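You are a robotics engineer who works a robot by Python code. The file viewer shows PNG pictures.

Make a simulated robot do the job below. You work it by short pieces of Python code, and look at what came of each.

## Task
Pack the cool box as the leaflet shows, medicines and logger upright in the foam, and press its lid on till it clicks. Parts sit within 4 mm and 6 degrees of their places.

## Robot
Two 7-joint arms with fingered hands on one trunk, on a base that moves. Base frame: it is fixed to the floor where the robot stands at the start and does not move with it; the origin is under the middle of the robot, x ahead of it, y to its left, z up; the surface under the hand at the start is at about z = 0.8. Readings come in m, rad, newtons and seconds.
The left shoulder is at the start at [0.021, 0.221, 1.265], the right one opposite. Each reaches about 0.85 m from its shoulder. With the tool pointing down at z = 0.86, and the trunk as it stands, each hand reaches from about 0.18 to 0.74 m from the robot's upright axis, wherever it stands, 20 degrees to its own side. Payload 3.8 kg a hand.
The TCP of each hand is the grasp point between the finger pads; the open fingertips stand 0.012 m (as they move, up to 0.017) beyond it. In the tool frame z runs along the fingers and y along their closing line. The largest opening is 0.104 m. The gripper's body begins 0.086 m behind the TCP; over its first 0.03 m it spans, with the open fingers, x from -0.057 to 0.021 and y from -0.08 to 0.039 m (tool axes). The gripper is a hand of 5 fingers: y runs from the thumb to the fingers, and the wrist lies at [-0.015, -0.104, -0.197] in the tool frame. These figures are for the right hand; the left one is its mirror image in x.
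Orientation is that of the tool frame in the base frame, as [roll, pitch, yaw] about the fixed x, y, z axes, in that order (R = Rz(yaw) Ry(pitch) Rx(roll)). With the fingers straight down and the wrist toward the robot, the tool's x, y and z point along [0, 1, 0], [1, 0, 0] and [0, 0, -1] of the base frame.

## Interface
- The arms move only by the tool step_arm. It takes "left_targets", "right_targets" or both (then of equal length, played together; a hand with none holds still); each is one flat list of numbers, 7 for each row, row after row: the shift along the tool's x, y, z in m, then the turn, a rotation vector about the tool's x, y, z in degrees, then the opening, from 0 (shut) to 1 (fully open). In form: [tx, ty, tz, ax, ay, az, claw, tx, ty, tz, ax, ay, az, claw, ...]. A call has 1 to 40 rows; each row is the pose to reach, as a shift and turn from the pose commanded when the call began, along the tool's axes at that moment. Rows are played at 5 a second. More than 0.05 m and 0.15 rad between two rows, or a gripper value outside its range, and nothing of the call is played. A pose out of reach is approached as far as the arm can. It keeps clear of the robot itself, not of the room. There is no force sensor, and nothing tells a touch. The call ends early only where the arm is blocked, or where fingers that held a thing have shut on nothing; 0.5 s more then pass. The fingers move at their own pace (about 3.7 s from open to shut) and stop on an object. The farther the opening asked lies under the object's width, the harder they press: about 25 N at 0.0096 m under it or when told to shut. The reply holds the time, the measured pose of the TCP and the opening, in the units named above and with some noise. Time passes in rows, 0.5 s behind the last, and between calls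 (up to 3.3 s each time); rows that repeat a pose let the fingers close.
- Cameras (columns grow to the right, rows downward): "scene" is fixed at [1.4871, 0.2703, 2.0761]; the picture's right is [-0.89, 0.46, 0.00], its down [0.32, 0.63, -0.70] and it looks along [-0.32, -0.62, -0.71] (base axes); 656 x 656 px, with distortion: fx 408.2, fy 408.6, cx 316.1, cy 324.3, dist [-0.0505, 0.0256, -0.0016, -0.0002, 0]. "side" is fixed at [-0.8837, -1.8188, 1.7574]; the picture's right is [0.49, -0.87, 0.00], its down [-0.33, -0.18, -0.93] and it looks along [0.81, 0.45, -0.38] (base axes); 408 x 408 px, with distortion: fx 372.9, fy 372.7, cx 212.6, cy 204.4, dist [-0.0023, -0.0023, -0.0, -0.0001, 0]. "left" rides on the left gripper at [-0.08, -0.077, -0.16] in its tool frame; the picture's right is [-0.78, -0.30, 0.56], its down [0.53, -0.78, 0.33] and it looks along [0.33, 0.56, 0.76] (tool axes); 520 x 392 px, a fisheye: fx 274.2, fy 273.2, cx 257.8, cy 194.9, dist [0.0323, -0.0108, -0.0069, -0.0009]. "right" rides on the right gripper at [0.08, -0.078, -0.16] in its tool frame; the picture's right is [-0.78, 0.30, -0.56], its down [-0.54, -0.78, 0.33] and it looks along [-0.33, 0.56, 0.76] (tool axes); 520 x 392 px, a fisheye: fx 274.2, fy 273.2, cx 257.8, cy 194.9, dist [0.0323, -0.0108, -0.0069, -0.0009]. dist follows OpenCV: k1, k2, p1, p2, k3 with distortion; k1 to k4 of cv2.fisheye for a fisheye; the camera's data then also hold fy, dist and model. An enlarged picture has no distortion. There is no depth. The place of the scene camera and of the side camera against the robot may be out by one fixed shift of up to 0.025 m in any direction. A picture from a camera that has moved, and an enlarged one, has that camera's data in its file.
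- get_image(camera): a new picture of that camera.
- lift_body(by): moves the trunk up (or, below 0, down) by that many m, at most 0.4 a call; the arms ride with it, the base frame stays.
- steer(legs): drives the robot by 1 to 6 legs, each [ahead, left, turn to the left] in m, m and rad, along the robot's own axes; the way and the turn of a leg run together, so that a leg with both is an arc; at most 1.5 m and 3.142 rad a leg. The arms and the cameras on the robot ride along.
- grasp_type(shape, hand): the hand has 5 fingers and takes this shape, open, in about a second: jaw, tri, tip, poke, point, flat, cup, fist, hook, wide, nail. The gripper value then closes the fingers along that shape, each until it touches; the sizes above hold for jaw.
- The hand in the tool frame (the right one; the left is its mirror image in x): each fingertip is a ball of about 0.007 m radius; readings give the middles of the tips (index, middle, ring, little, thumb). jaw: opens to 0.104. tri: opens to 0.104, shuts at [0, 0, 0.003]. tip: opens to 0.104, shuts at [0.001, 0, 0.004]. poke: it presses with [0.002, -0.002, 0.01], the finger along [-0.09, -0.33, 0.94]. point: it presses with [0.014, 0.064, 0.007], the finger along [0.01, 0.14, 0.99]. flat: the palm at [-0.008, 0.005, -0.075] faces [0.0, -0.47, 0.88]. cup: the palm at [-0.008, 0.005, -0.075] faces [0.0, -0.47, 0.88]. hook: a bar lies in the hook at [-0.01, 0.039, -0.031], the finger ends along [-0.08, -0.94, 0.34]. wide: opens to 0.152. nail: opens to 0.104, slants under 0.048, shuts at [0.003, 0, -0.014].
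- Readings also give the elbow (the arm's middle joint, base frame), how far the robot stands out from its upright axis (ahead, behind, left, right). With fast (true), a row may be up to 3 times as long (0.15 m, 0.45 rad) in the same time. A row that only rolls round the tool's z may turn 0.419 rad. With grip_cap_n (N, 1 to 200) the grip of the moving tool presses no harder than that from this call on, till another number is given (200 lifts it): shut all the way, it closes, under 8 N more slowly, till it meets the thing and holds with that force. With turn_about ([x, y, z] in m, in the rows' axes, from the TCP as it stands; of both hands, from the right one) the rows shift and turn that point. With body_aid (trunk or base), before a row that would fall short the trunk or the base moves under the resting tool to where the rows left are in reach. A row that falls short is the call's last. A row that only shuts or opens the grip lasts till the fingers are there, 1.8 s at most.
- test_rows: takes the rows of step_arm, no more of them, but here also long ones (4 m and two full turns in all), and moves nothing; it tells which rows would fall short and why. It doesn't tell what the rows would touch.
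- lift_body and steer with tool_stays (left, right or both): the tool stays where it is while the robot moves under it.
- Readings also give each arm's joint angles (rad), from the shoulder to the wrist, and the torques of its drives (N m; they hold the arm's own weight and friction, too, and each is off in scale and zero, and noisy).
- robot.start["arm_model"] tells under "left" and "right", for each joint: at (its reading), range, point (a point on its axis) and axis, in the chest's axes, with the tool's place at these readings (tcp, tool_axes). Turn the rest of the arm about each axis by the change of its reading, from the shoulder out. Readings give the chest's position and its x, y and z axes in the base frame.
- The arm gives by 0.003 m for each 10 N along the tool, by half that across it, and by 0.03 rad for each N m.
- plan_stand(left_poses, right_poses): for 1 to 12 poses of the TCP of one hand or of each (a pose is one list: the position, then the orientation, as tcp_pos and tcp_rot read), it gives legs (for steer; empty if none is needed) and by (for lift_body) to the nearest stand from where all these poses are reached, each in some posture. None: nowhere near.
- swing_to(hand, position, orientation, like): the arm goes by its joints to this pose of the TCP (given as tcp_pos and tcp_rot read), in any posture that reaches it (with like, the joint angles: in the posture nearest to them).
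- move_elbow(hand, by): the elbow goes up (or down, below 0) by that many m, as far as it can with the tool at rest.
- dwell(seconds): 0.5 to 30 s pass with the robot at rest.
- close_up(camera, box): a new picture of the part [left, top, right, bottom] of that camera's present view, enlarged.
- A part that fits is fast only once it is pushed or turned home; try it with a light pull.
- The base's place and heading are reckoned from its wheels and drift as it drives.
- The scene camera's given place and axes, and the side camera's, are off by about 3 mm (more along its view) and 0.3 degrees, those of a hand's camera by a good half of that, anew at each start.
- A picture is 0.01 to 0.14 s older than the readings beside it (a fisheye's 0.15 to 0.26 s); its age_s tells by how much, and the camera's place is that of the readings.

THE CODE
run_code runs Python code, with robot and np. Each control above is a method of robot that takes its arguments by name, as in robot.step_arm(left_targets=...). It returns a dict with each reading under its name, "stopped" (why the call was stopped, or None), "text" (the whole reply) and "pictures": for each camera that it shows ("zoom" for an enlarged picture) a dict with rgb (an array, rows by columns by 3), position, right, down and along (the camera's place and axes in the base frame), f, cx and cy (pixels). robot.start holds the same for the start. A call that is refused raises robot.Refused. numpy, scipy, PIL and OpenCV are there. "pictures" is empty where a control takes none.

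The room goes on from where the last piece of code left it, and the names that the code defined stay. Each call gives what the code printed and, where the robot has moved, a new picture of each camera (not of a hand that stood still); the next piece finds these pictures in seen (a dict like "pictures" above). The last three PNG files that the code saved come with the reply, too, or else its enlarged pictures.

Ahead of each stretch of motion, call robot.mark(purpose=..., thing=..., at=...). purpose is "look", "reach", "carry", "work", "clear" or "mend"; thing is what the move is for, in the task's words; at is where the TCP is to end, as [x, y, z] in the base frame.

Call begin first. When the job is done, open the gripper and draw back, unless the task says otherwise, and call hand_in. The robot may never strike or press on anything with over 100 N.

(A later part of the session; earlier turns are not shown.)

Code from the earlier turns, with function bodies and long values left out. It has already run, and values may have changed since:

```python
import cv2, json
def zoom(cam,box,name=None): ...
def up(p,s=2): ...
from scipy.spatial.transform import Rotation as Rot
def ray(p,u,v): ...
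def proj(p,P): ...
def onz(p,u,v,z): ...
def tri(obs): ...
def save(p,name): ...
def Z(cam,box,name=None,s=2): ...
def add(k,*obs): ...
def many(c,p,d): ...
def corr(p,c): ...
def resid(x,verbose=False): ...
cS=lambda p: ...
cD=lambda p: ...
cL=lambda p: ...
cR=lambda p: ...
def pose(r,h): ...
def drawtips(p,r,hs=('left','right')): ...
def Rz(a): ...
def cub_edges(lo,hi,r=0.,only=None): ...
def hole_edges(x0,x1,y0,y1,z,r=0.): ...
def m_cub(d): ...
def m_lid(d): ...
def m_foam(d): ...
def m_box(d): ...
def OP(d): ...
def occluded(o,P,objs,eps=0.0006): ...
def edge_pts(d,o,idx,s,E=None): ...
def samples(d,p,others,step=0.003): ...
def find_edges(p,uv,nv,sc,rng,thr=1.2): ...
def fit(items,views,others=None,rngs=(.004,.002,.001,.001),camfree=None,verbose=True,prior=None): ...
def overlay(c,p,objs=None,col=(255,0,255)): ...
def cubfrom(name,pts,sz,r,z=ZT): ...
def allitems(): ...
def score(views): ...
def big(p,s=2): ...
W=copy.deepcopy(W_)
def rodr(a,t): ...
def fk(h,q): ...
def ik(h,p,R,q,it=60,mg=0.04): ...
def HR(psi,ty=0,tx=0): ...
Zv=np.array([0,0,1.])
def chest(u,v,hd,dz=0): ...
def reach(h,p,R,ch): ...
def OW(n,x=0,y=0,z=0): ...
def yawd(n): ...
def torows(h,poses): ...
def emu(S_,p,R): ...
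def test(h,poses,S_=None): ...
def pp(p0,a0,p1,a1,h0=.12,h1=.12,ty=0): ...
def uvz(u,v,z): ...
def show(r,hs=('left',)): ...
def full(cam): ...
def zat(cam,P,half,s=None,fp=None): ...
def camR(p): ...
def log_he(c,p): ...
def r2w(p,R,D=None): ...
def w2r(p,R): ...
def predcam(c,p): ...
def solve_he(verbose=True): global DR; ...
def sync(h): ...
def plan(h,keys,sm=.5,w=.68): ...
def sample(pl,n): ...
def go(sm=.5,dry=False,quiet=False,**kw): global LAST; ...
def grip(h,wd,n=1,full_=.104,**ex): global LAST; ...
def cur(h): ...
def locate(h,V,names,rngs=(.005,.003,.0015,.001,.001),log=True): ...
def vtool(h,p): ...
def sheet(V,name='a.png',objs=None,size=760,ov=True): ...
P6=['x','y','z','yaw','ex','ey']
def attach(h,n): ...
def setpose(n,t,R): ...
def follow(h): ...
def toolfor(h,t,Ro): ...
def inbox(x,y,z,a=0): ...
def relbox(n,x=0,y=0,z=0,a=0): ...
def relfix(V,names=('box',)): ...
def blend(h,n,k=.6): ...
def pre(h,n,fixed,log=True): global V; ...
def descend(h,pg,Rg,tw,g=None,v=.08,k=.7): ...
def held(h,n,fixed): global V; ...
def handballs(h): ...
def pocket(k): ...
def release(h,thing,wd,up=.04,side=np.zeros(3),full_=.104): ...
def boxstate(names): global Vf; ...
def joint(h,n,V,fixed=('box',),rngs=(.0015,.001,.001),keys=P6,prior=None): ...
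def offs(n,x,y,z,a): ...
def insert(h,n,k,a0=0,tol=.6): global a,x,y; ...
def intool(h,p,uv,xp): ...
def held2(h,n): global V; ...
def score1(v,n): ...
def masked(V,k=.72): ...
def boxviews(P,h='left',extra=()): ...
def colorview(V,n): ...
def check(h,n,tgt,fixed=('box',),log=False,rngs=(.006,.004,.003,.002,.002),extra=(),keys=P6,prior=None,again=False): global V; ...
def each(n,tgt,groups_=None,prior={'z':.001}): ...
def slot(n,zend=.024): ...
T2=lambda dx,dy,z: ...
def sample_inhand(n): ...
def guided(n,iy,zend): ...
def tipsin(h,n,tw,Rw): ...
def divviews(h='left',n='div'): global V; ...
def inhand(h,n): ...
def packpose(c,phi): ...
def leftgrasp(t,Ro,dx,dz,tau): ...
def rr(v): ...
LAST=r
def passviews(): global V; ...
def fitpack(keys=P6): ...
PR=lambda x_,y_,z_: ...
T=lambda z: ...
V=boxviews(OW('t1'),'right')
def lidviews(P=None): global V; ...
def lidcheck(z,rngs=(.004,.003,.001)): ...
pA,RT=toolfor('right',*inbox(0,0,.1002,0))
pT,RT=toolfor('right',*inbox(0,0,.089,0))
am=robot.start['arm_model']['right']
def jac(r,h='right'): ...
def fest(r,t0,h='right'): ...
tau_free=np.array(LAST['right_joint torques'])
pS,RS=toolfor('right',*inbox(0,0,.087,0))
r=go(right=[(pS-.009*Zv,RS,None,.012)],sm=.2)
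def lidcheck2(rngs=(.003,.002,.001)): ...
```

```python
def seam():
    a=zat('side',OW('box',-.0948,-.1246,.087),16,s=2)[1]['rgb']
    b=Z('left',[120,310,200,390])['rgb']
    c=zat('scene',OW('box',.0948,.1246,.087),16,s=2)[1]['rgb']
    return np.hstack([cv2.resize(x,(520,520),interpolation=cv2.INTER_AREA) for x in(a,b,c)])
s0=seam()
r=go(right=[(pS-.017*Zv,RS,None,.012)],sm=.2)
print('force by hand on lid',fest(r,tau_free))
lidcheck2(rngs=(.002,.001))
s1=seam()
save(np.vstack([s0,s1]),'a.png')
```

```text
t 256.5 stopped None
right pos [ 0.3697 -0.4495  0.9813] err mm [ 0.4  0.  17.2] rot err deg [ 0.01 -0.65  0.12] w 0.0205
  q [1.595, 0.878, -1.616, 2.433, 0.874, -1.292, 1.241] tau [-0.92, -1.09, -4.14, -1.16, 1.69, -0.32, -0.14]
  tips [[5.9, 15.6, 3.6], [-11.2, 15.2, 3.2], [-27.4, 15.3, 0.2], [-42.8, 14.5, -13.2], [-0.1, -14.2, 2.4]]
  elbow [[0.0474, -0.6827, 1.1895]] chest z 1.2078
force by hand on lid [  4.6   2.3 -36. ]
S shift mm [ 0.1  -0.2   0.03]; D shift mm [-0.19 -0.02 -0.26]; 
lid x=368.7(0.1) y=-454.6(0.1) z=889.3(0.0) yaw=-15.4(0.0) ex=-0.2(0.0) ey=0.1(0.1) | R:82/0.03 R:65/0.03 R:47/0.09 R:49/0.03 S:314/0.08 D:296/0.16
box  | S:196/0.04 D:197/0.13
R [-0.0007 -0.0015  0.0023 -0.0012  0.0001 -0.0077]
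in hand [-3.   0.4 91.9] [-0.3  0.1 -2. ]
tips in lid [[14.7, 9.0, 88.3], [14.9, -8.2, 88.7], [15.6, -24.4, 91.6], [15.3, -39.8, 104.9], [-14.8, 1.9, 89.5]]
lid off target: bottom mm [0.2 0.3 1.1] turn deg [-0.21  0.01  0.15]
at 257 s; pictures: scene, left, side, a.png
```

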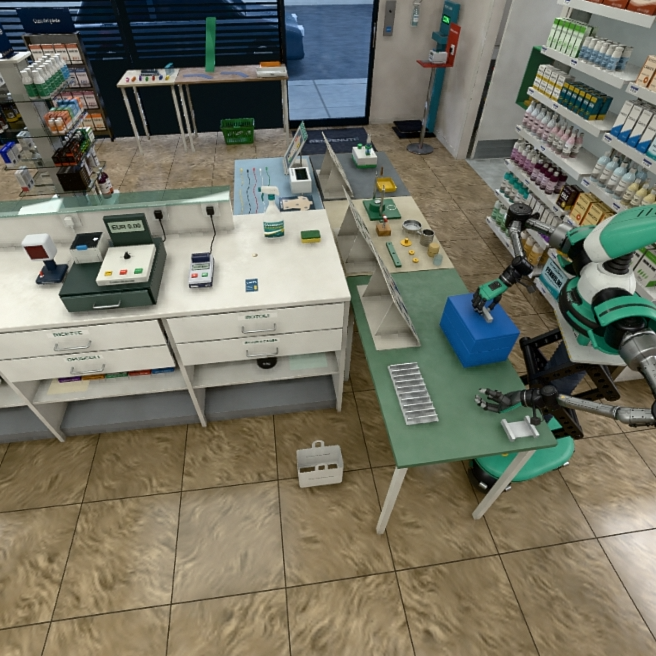

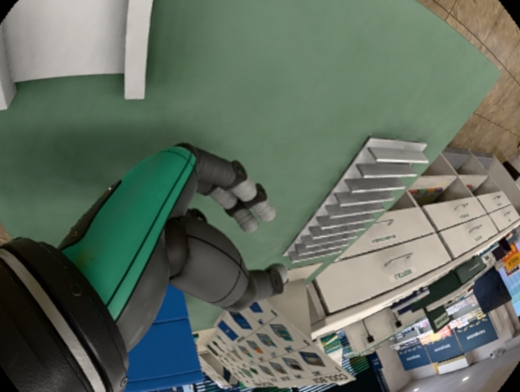

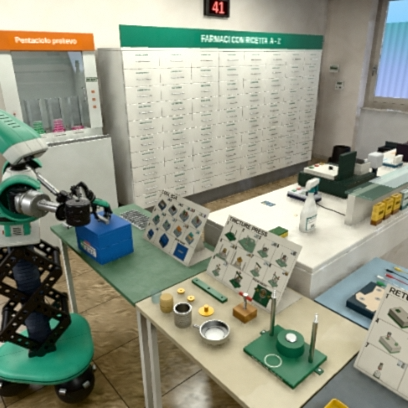

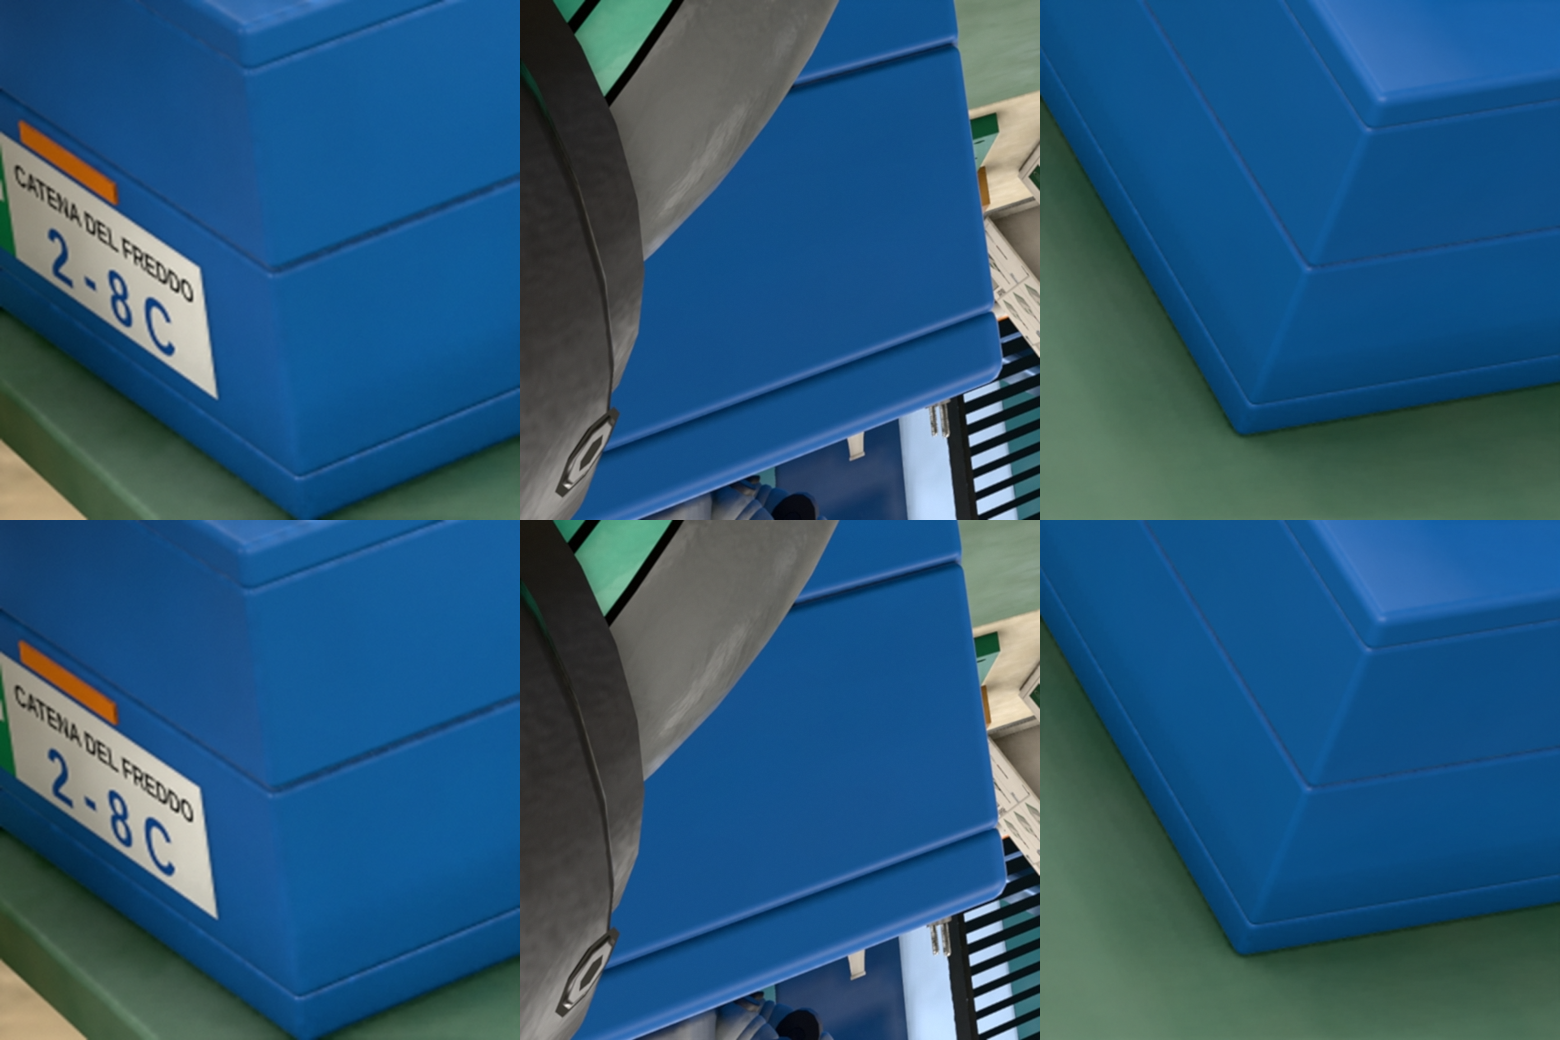

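```python
robot.mark(purpose='work',thing='lid',at=(pS+.004*Zv).tolist())
r=go(right=[(pS+.0042*Zv,RS,None,.025)],sm=.3)
print('force by hand on lid',fest(r,tau_free))
lidcheck2(rngs=(.005,.004,.002,.001))
s2=seam()
save(np.vstack([s1,s2]),'a.png')
```

```text
t 258.0 stopped None
right pos [ 0.3697 -0.4502  0.9832] err mm [ 0.4 -0.7 -2.1] rot err deg [0.21 0.19 0.18] w 0.0189
  q [1.621, 0.88, -1.623, 2.44, 0.902, -1.297, 1.243] tau [14.01, 0.32, 10.01, 0.88, -1.48, 0.53, 0.1]
  tips [[6.2, 15.2, 3.4], [-10.7, 16.0, 3.0], [-27.4, 15.3, 0.2], [-42.8, 14.5, -13.2], [1.0, -14.7, 1.7]]
  elbow [[0.0451, -0.6838, 1.1958]] chest z 1.2067
force by hand on lid [-2.  -0.4  7.8]
S shift mm [ 0.09 -0.19  0.04]; D shift mm [-0.17 -0.05 -0.22]; 
lid x=368.8(0.1) y=-454.5(0.1) z=889.3(0.0) yaw=-15.4(0.0) ex=-0.2(0.0) ey=0.0(0.1) | R:83/0.04 R:66/0.05 R:52/0.09 R:49/0.04 S:311/0.09 D:294/0.15
box  | S:196/0.05 D:197/0.12
R [-0.0011 -0.001   0.0006 -0.0029  0.0031 -0.008 ]
in hand [-2.2  2.7 93.8] [-0.1 -0.9 -2. ]
tips in lid [[13.6, 8.8, 90.2], [15.0, -8.1, 90.6], [15.0, -24.8, 93.4], [14.9, -40.2, 106.7], [-16.0, 2.5, 92.4]]
lid off target: bottom mm [0.2 0.4 1.1] turn deg [-0.19 -0.    0.14]
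at 258 s; pictures: scene, left, side, a.png
```

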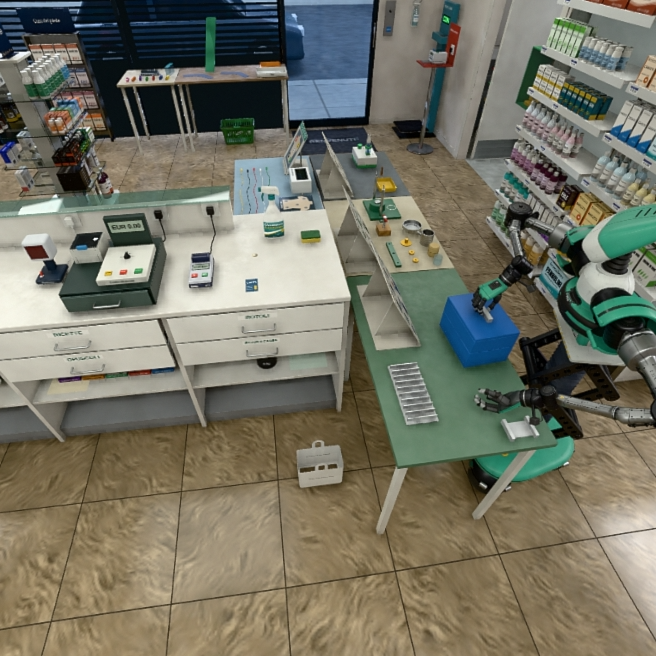

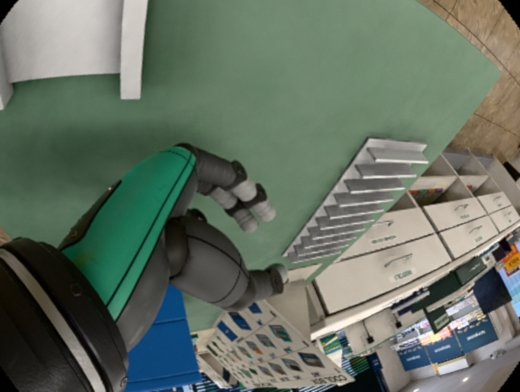

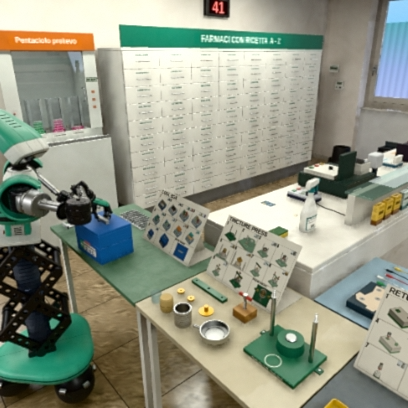

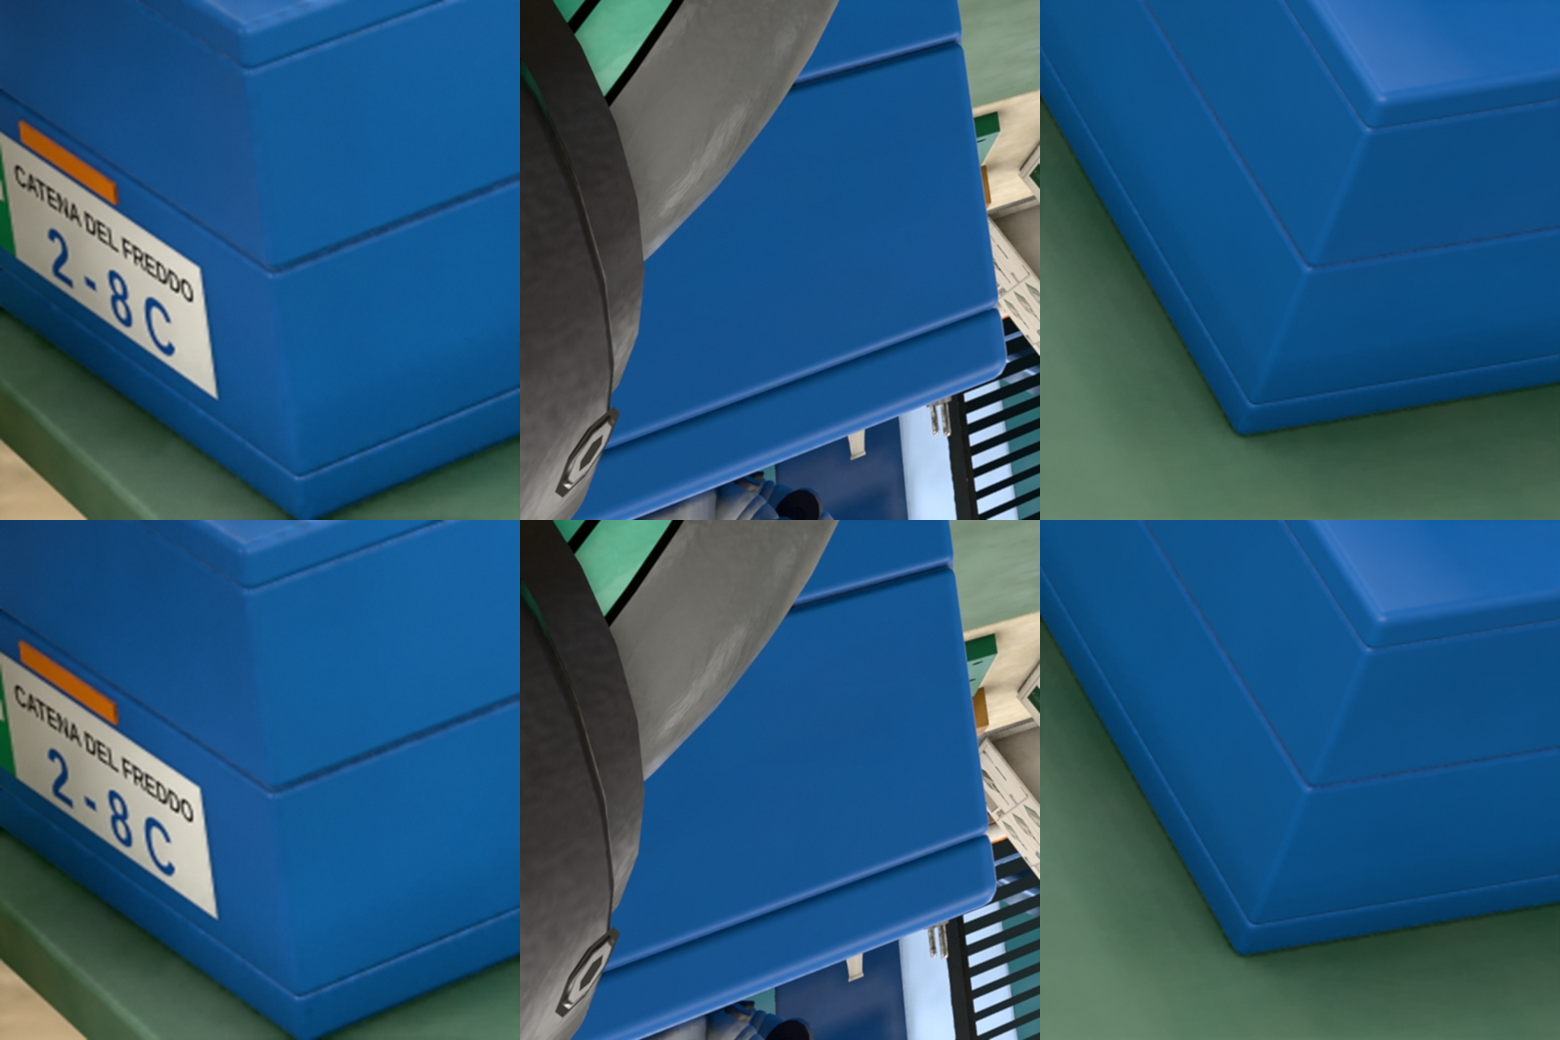

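```python
r=go(right=[(pS+.0075*Zv,RS,None,.01)],sm=.2)
print('force by hand on lid',fest(r,tau_free))
lidcheck2(rngs=(.005,.004,.002,.001))
s3=seam()
save(np.vstack([s2,s3]),'a.png')
```

```text
t 259.0 stopped None
right pos [ 0.3692 -0.4494  0.9897] err mm [-0.1  0.1  1.1] rot err deg [-0.12  0.03  0.12] w 0.0168
  q [1.63, 0.88, -1.613, 2.442, 0.918, -1.304, 1.243] tau [11.35, 0.45, 7.66, 0.87, -1.0, 0.42, 0.05]
  tips [[6.2, 15.2, 3.4], [-9.5, 16.2, 4.4], [-27.4, 15.3, 0.2], [-42.8, 14.5, -13.2], [1.2, -14.8, 2.6]]
  elbow [[0.0464, -0.684, 1.1994]] chest z 1.2068
force by hand on lid [-1.   0.1  0.7]
S shift mm [ 0.09 -0.19  0.04]; D shift mm [-0.17 -0.06 -0.23]; 
lid x=367.7(0.1) y=-455.1(0.1) z=894.8(0.0) yaw=-15.6(0.0) ex=-0.3(0.0) ey=0.4(0.0) | R:84/0.04 R:66/0.07 R:48/0.07 R:50/0.03 S:322/0.05 D:310/0.13
box  | S:200/0.05 D:200/0.12
R [-0.002  -0.0013  0.0024  0.0011 -0.0049 -0.0057]
in hand [-2.9  1.  93.9] [-0.6 -0.  -2.2]
tips in lid [[13.9, 8.7, 90.6], [15.5, -7.0, 89.4], [15.3, -24.9, 93.4], [15.1, -40.5, 106.6], [-15.9, 2.5, 91.3]]
lid off target: bottom mm [-0.7 -0.5  6.6] turn deg [-0.4   0.34 -0.02]
at 259 s; pictures: scene, right, side, a.png
```

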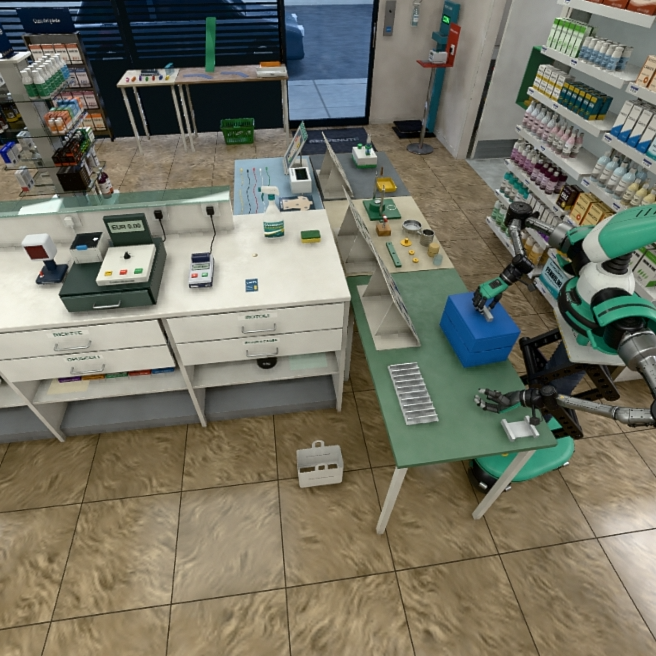

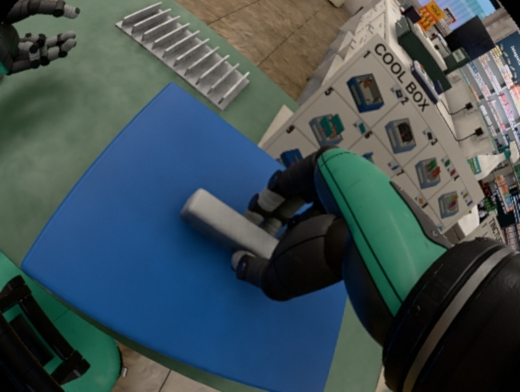

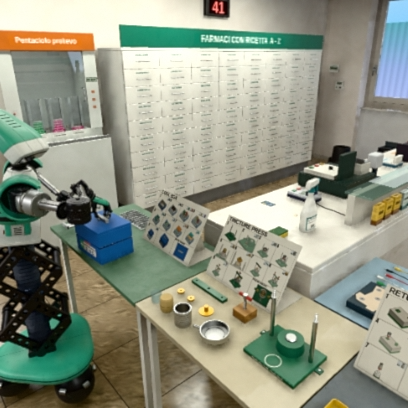

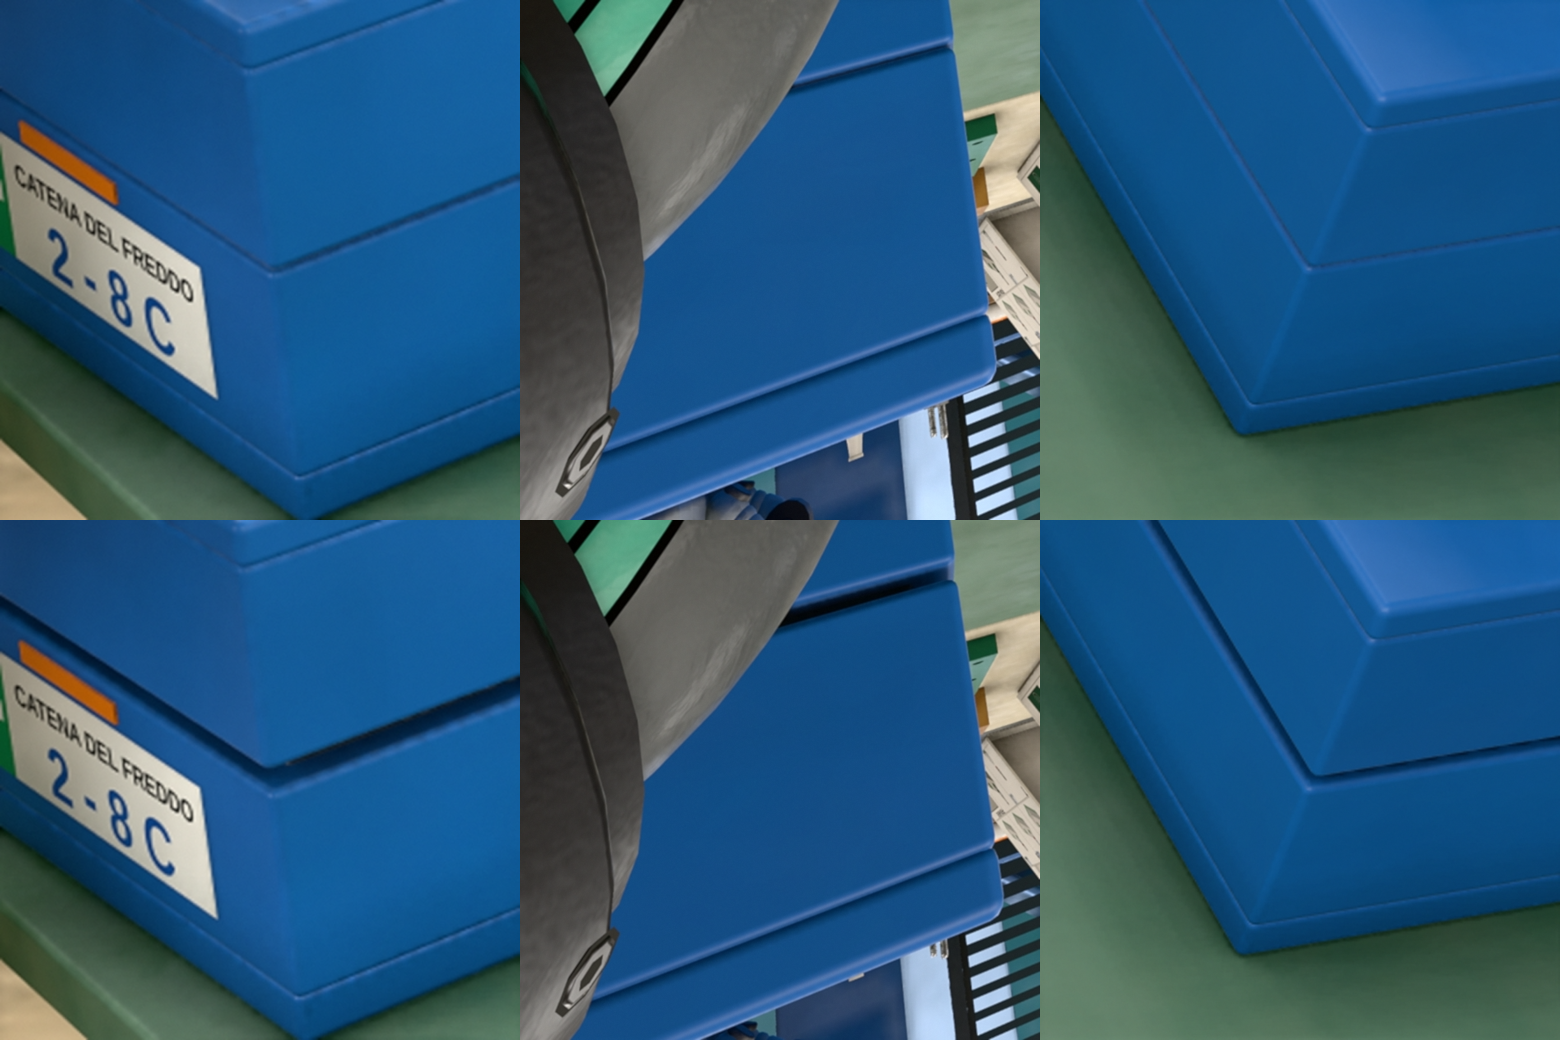

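```python
blend('right','lid',.4)
pU,RU=toolfor('right',*inbox(0,0,.113,0))
robot.mark(purpose='mend',thing='lid',at=pU.tolist())
r=go(right=[(pU,RU,None,.035)],sm=.3)
print('force by hand on lid',fest(r,tau_free))
lidcheck(.113)
sheet(V[4:],size=780,ov=False)
```

```text
t 260.4 stopped None
right pos [ 0.3685 -0.4504  1.0078] err mm [-0.8 -0.8  0.3] rot err deg [-0.23  0.26  0.11] w 0.0166
  q [1.66, 0.881, -1.567, 2.443, 0.988, -1.328, 1.225] tau [11.49, -0.54, 7.7, -0.11, -0.96, 0.45, 0.04]
  tips [[6.2, 15.2, 3.4], [-9.5, 16.2, 4.4], [-27.4, 15.3, 0.2], [-42.8, 14.5, -13.2], [1.2, -14.8, 2.6]]
  elbow [[0.0437, -0.6821, 1.2059]] chest z 1.2068
force by hand on lid [ 0.1  0.1 -0.5]
S shift mm [ 0.01 -0.03  0.15]; D shift mm [-0.1  -0.01 -0.4 ]; 
lid x=366.3(0.1) y=-455.4(0.1) z=914.1(0.0) yaw=-15.8(0.0) ex=-0.4(0.0) ey=1.0(0.1) | R:84/0.04 R:66/0.05 R:46/0.05 R:50/0.03 S:322/0.07 D:306/0.16
box  | S:217/0.07 D:373/0.23
R [-0.0021 -0.0018  0.0023  0.0008  0.     -0.0077]
in hand [-2.9  0.6 93.8] [-0.6  0.2 -2.3]
tips in lid [[13.8, 8.7, 90.6], [15.4, -6.9, 89.4], [15.2, -24.9, 93.4], [15.0, -40.4, 106.6], [-16.0, 2.5, 91.2]]
lid off target: bottom mm [-1.9 -1.1 -0.1] turn deg [-0.66  0.88 -0.26]
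corner offs [2.5095 1.5932]
at 260 s; pictures: scene, right, side, a.png
```

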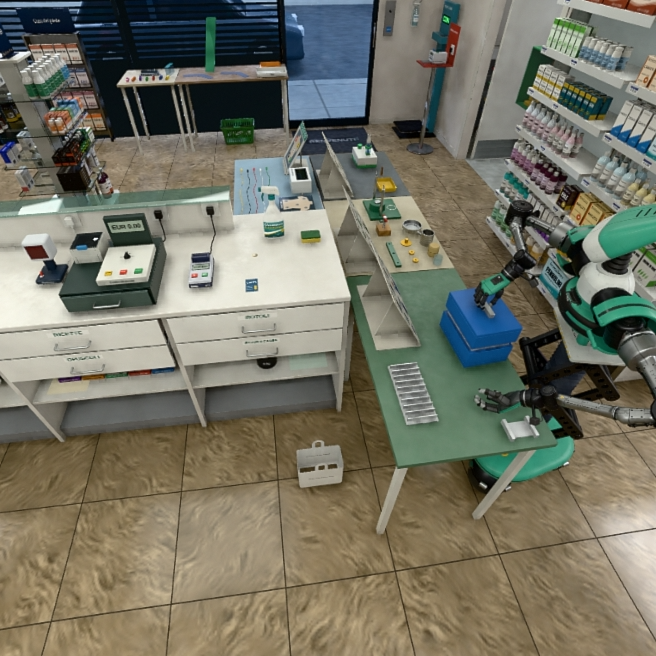

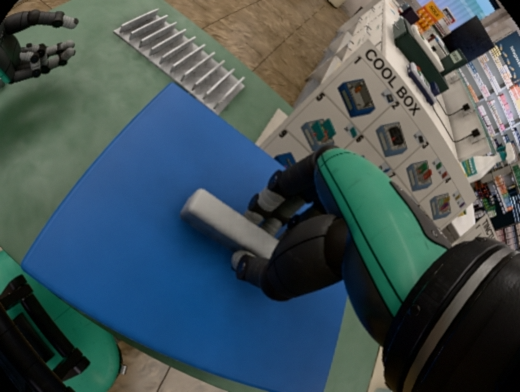

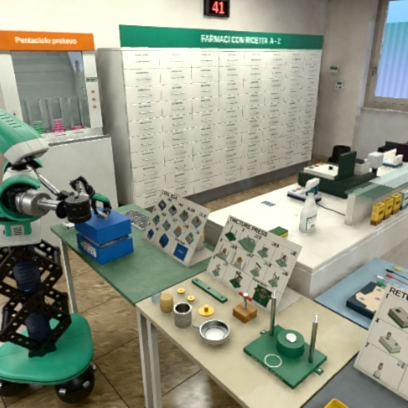

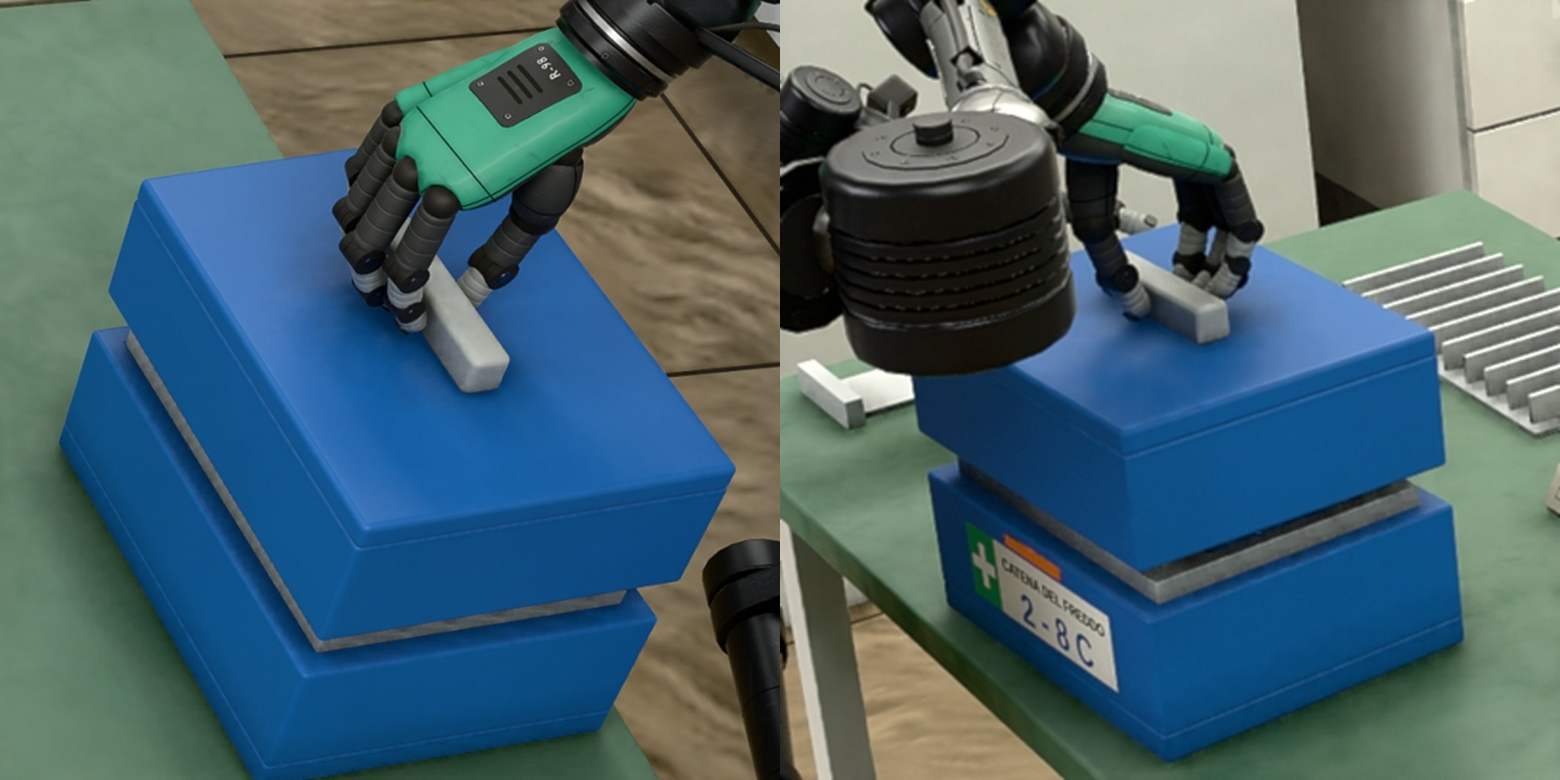

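```python
blend('right','lid',.55)
pT,RT=toolfor('right',*inbox(0,0,.1012,0))
robot.mark(purpose='mend',thing='lid',at=toolfor('right',*inbox(0,0,.087,0))[0].tolist())
r=go(right=[(pT,RT,None,.025)],sm=.3)
lidcheck(.1012)
sheet(V[4:],size=500,ov=False)
```

```text
t 261.4 stopped None
right pos [ 0.3694 -0.45    0.9967] err mm [-0.2 -0.4  1. ] rot err deg [-0.15  0.1  -0.03] w 0.0166
  q [1.632, 0.887, -1.59, 2.449, 0.932, -1.307, 1.237] tau [11.24, 0.38, 7.66, 0.38, -1.11, 0.42, 0.09]
  tips [[6.2, 15.2, 3.4], [-9.5, 16.2, 4.4], [-27.4, 15.3, 0.2], [-42.8, 14.5, -13.2], [1.2, -14.8, 2.6]]
  elbow [[0.0409, -0.6835, 1.2005]] chest z 1.2068
S shift mm [-0.02 -0.06  0.11]; D shift mm [-0.05 -0.14 -0.23]; 
lid x=367.9(0.1) y=-454.3(0.1) z=902.6(0.0) yaw=-15.8(0.0) ex=-0.1(0.0) ey=0.3(0.0) | R:84/0.03 R:66/0.03 R:47/0.04 R:50/0.02 S:321/0.07 D:308/0.15
box  | S:202/0.05 D:212/0.12
R [-0.0018 -0.0031  0.0021  0.0016 -0.0026 -0.007 ]
in hand [-3.2  0.4 93.9] [-0.8  0.4 -2.4]
tips in lid [[13.8, 8.8, 90.7], [15.4, -6.8, 89.5], [15.2, -24.8, 93.5], [15.0, -40.4, 106.7], [-16.0, 2.6, 91.2]]
lid off target: bottom mm [-0.7  0.3  0.2] turn deg [-0.2   0.3  -0.23]
corner offs [1.2496 0.7051]
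at 261 s; pictures: scene, right, side, a.png
```

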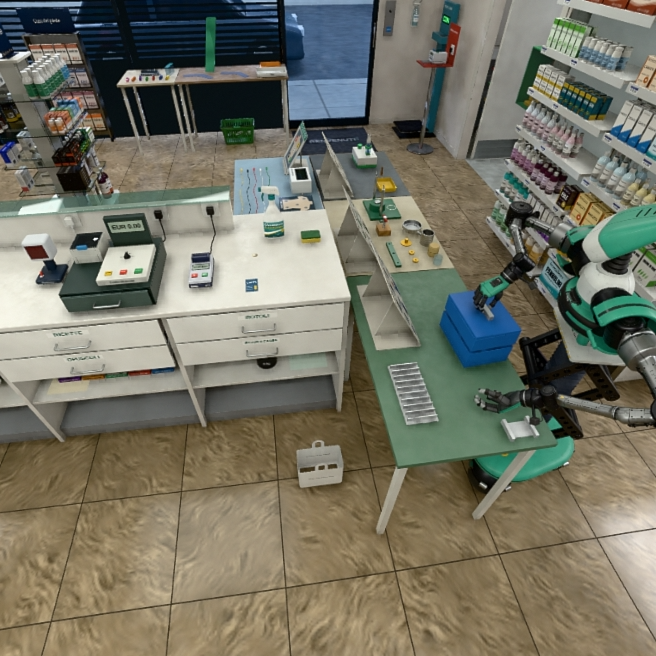

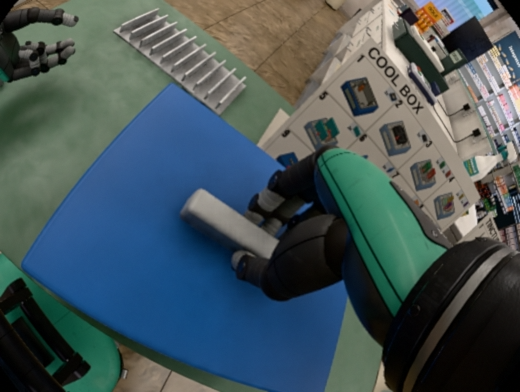

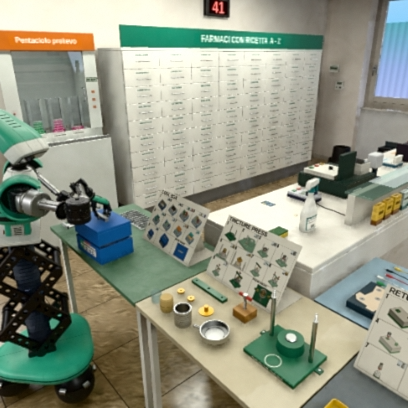

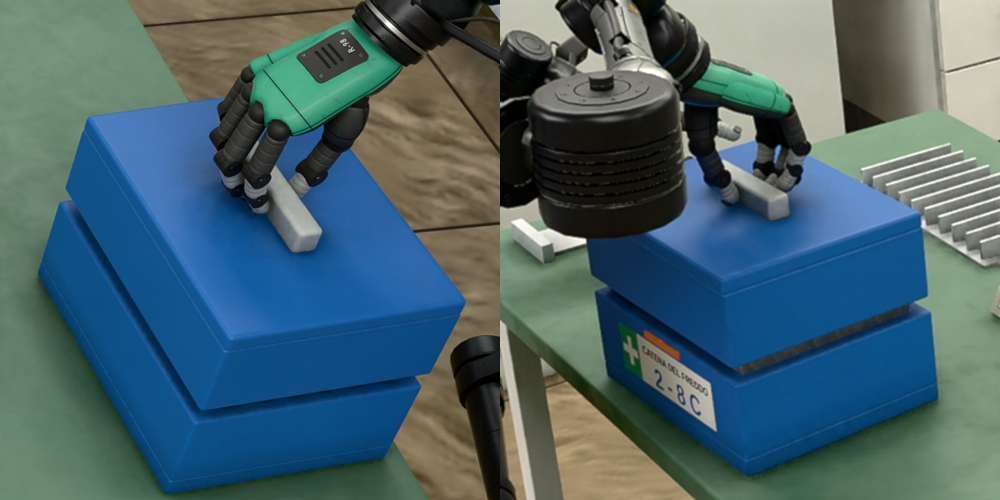

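```python
blend('right','lid',.75)
tau_free=(tau_free+np.array(LAST['right_joint torques']))/2
pA,RT=toolfor('right',*inbox(0,0,.1002,0));pS,RS=toolfor('right',*inbox(0,0,.087,0))
r=go(right=[(pA,RT,None,.008),(pS-.0005*Zv,RS,None,.015)],sm=.2)
print('force by hand on lid',fest(r,tau_free))
setpose('lid',*inbox(0,0,.0885,0));lidcheck2(rngs=(.004,.002,.001))
s4=seam()
save(np.vstack([s1,s4]),'a.png')
```

```text
t 263.1 stopped None
right pos [ 0.3698 -0.4512  0.9833] err mm [ 0.1 -1.1  2.4] rot err deg [ 0.01 -0.12 -0.04] w 0.0175
  q [1.597, 0.895, -1.613, 2.447, 0.874, -1.283, 1.239] tau [10.53, -0.12, 6.21, 0.43, -0.55, 0.19, 0.1]
  tips [[4.2, 14.5, 3.3], [-9.5, 16.2, 4.4], [-27.4, 15.3, 0.2], [-42.8, 14.5, -13.2], [-0.3, -15.1, 2.0]]
  elbow [[0.0379, -0.6879, 1.191]] chest z 1.2073
force by hand on lid [-1.1  0.3 -3.2]
S shift mm [ 0.08 -0.2   0.03]; D shift mm [-0.17 -0.05 -0.22]; 
lid x=368.9(0.1) y=-455.2(0.1) z=890.4(0.0) yaw=-15.5(0.0) ex=-0.0(0.0) ey=-0.0(0.1) | R:84/0.03 R:66/0.04 R:46/0.08 R:49/0.02 S:323/0.20 D:304/0.12
box  | S:197/0.05 D:199/0.11
R [-0.0016 -0.0027  0.0023 -0.0001 -0.002  -0.0059]
in hand [-3.4  0.1 93.3] [-0.7  0.5 -2.4]
tips in lid [[13.3, 7.1, 90.2], [15.6, -6.5, 89.0], [15.4, -24.5, 92.9], [15.1, -40.0, 106.1], [-16.1, 1.4, 91.2]]
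lid off target: bottom mm [ 0.4 -0.3  2.2] turn deg [-0.02 -0.01  0.1 ]
at 263 s; pictures: scene, right, left, side, a.png
```

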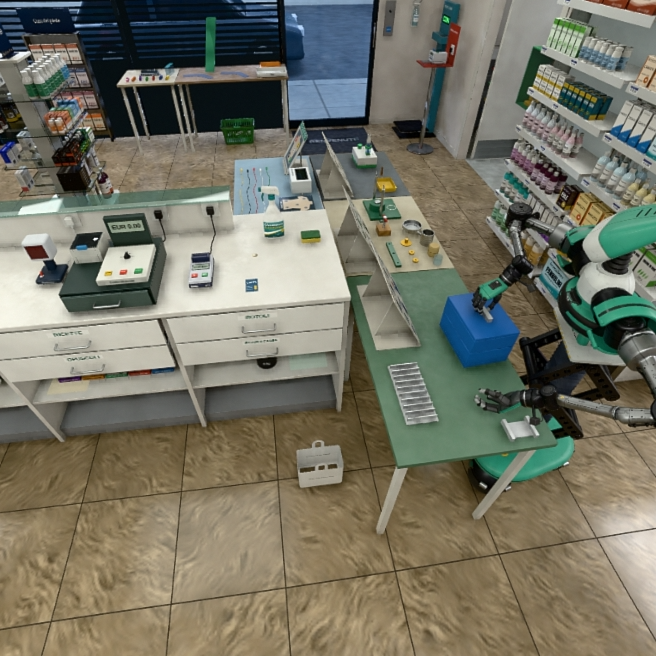

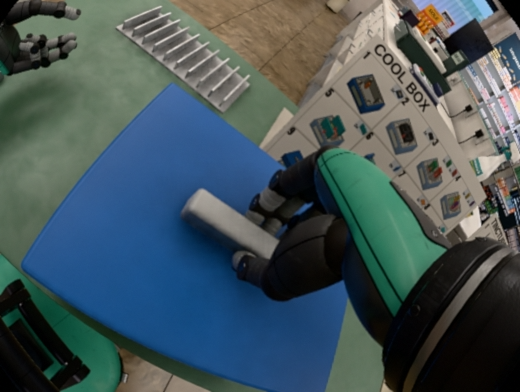

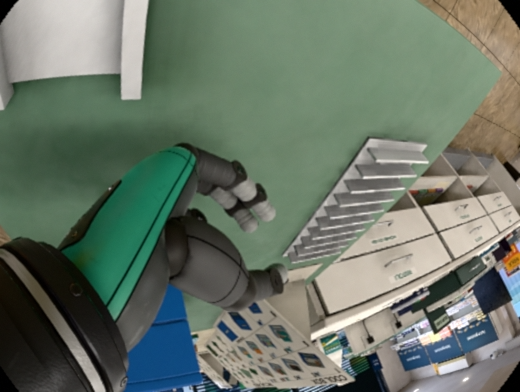

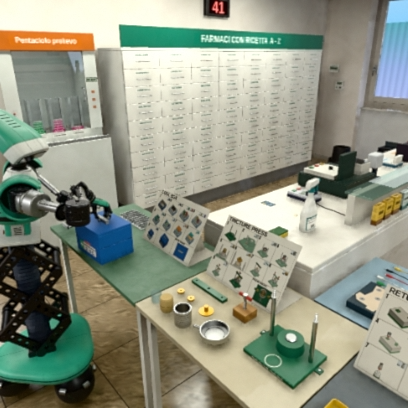

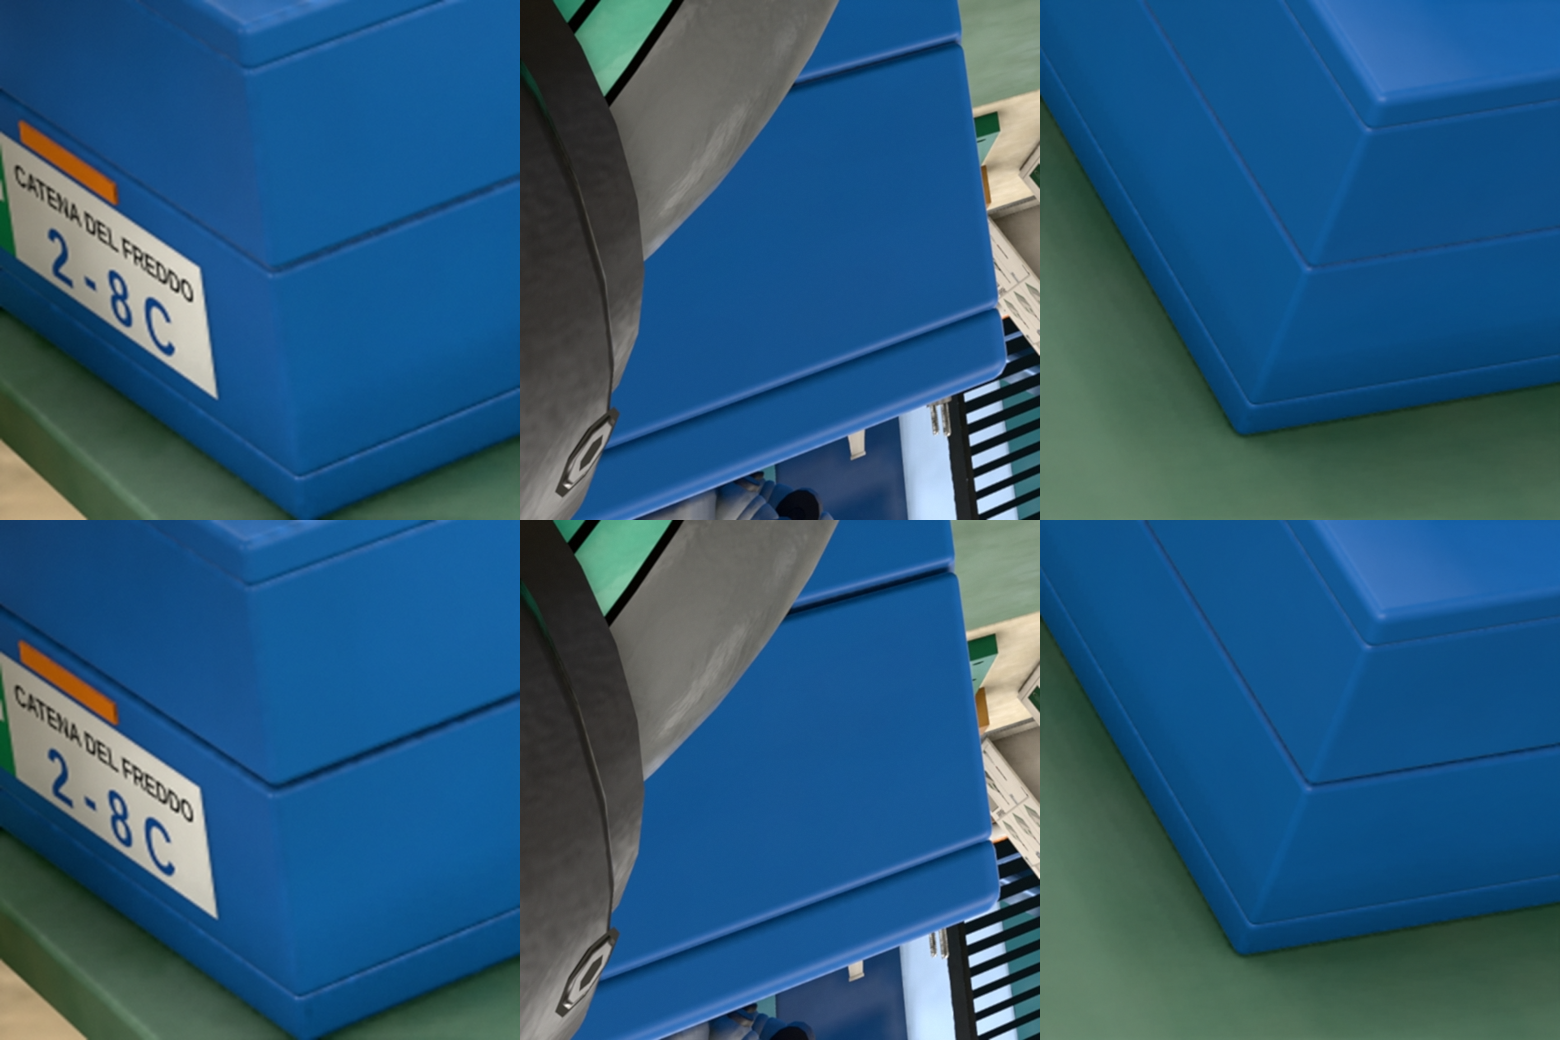

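```python
robot.mark(purpose='work',thing='lid',at=pS.tolist())
r=go(right=[(pS-.015*Zv,RS,None,.014)],sm=.2)
print('force by hand on lid',fest(r,tau_free))
setpose('lid',*inbox(0,0,.088,0));lidcheck2(rngs=(.003,.002,.001))
s5=seam()
save(np.vstack([s4,s5]),'a.png')
```

```text
t 264.5 stopped None
right pos [ 0.3687 -0.4498  0.9805] err mm [-1.   0.4 14.1] rot err deg [-0.14 -0.5   0.13] w 0.0195
  q [1.611, 0.895, -1.634, 2.445, 0.866, -1.267, 1.246] tau [1.06, 0.11, -2.65, -0.34, 1.37, -0.55, -0.14]
  tips [[6.5, 15.4, 2.7], [-9.9, 14.2, 3.5], [-27.4, 15.3, 0.2], [-42.8, 14.5, -13.2], [-0.3, -15.1, 2.0]]
  elbow [[0.0388, -0.6845, 1.191]] chest z 1.2071
force by hand on lid [  1.8   1.2 -29.4]
S shift mm [ 0.09 -0.19  0.03]; D shift mm [-0.19 -0.02 -0.26]; 
lid x=368.7(0.1) y=-454.6(0.1) z=889.2(0.0) yaw=-15.4(0.0) ex=-0.2(0.0) ey=0.1(0.1) | R:83/0.03 R:65/0.03 R:42/0.08 R:49/0.02 S:312/0.09 D:295/0.15
box  | S:196/0.05 D:197/0.13
R [-0.0007 -0.0013  0.0017  0.0019  0.0013 -0.009 ]
in hand [-3.7  0.1 91.8] [-0.9  0.6 -2.3]
tips in lid [[13.9, 9.5, 89.4], [13.4, -6.9, 88.4], [15.2, -24.4, 91.5], [14.8, -40.0, 104.6], [-16.3, 1.5, 89.7]]
lid off target: bottom mm [0.2 0.3 1. ] turn deg [-0.22 -0.    0.17]
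at 265 s; pictures: scene, left, side, a.png
```

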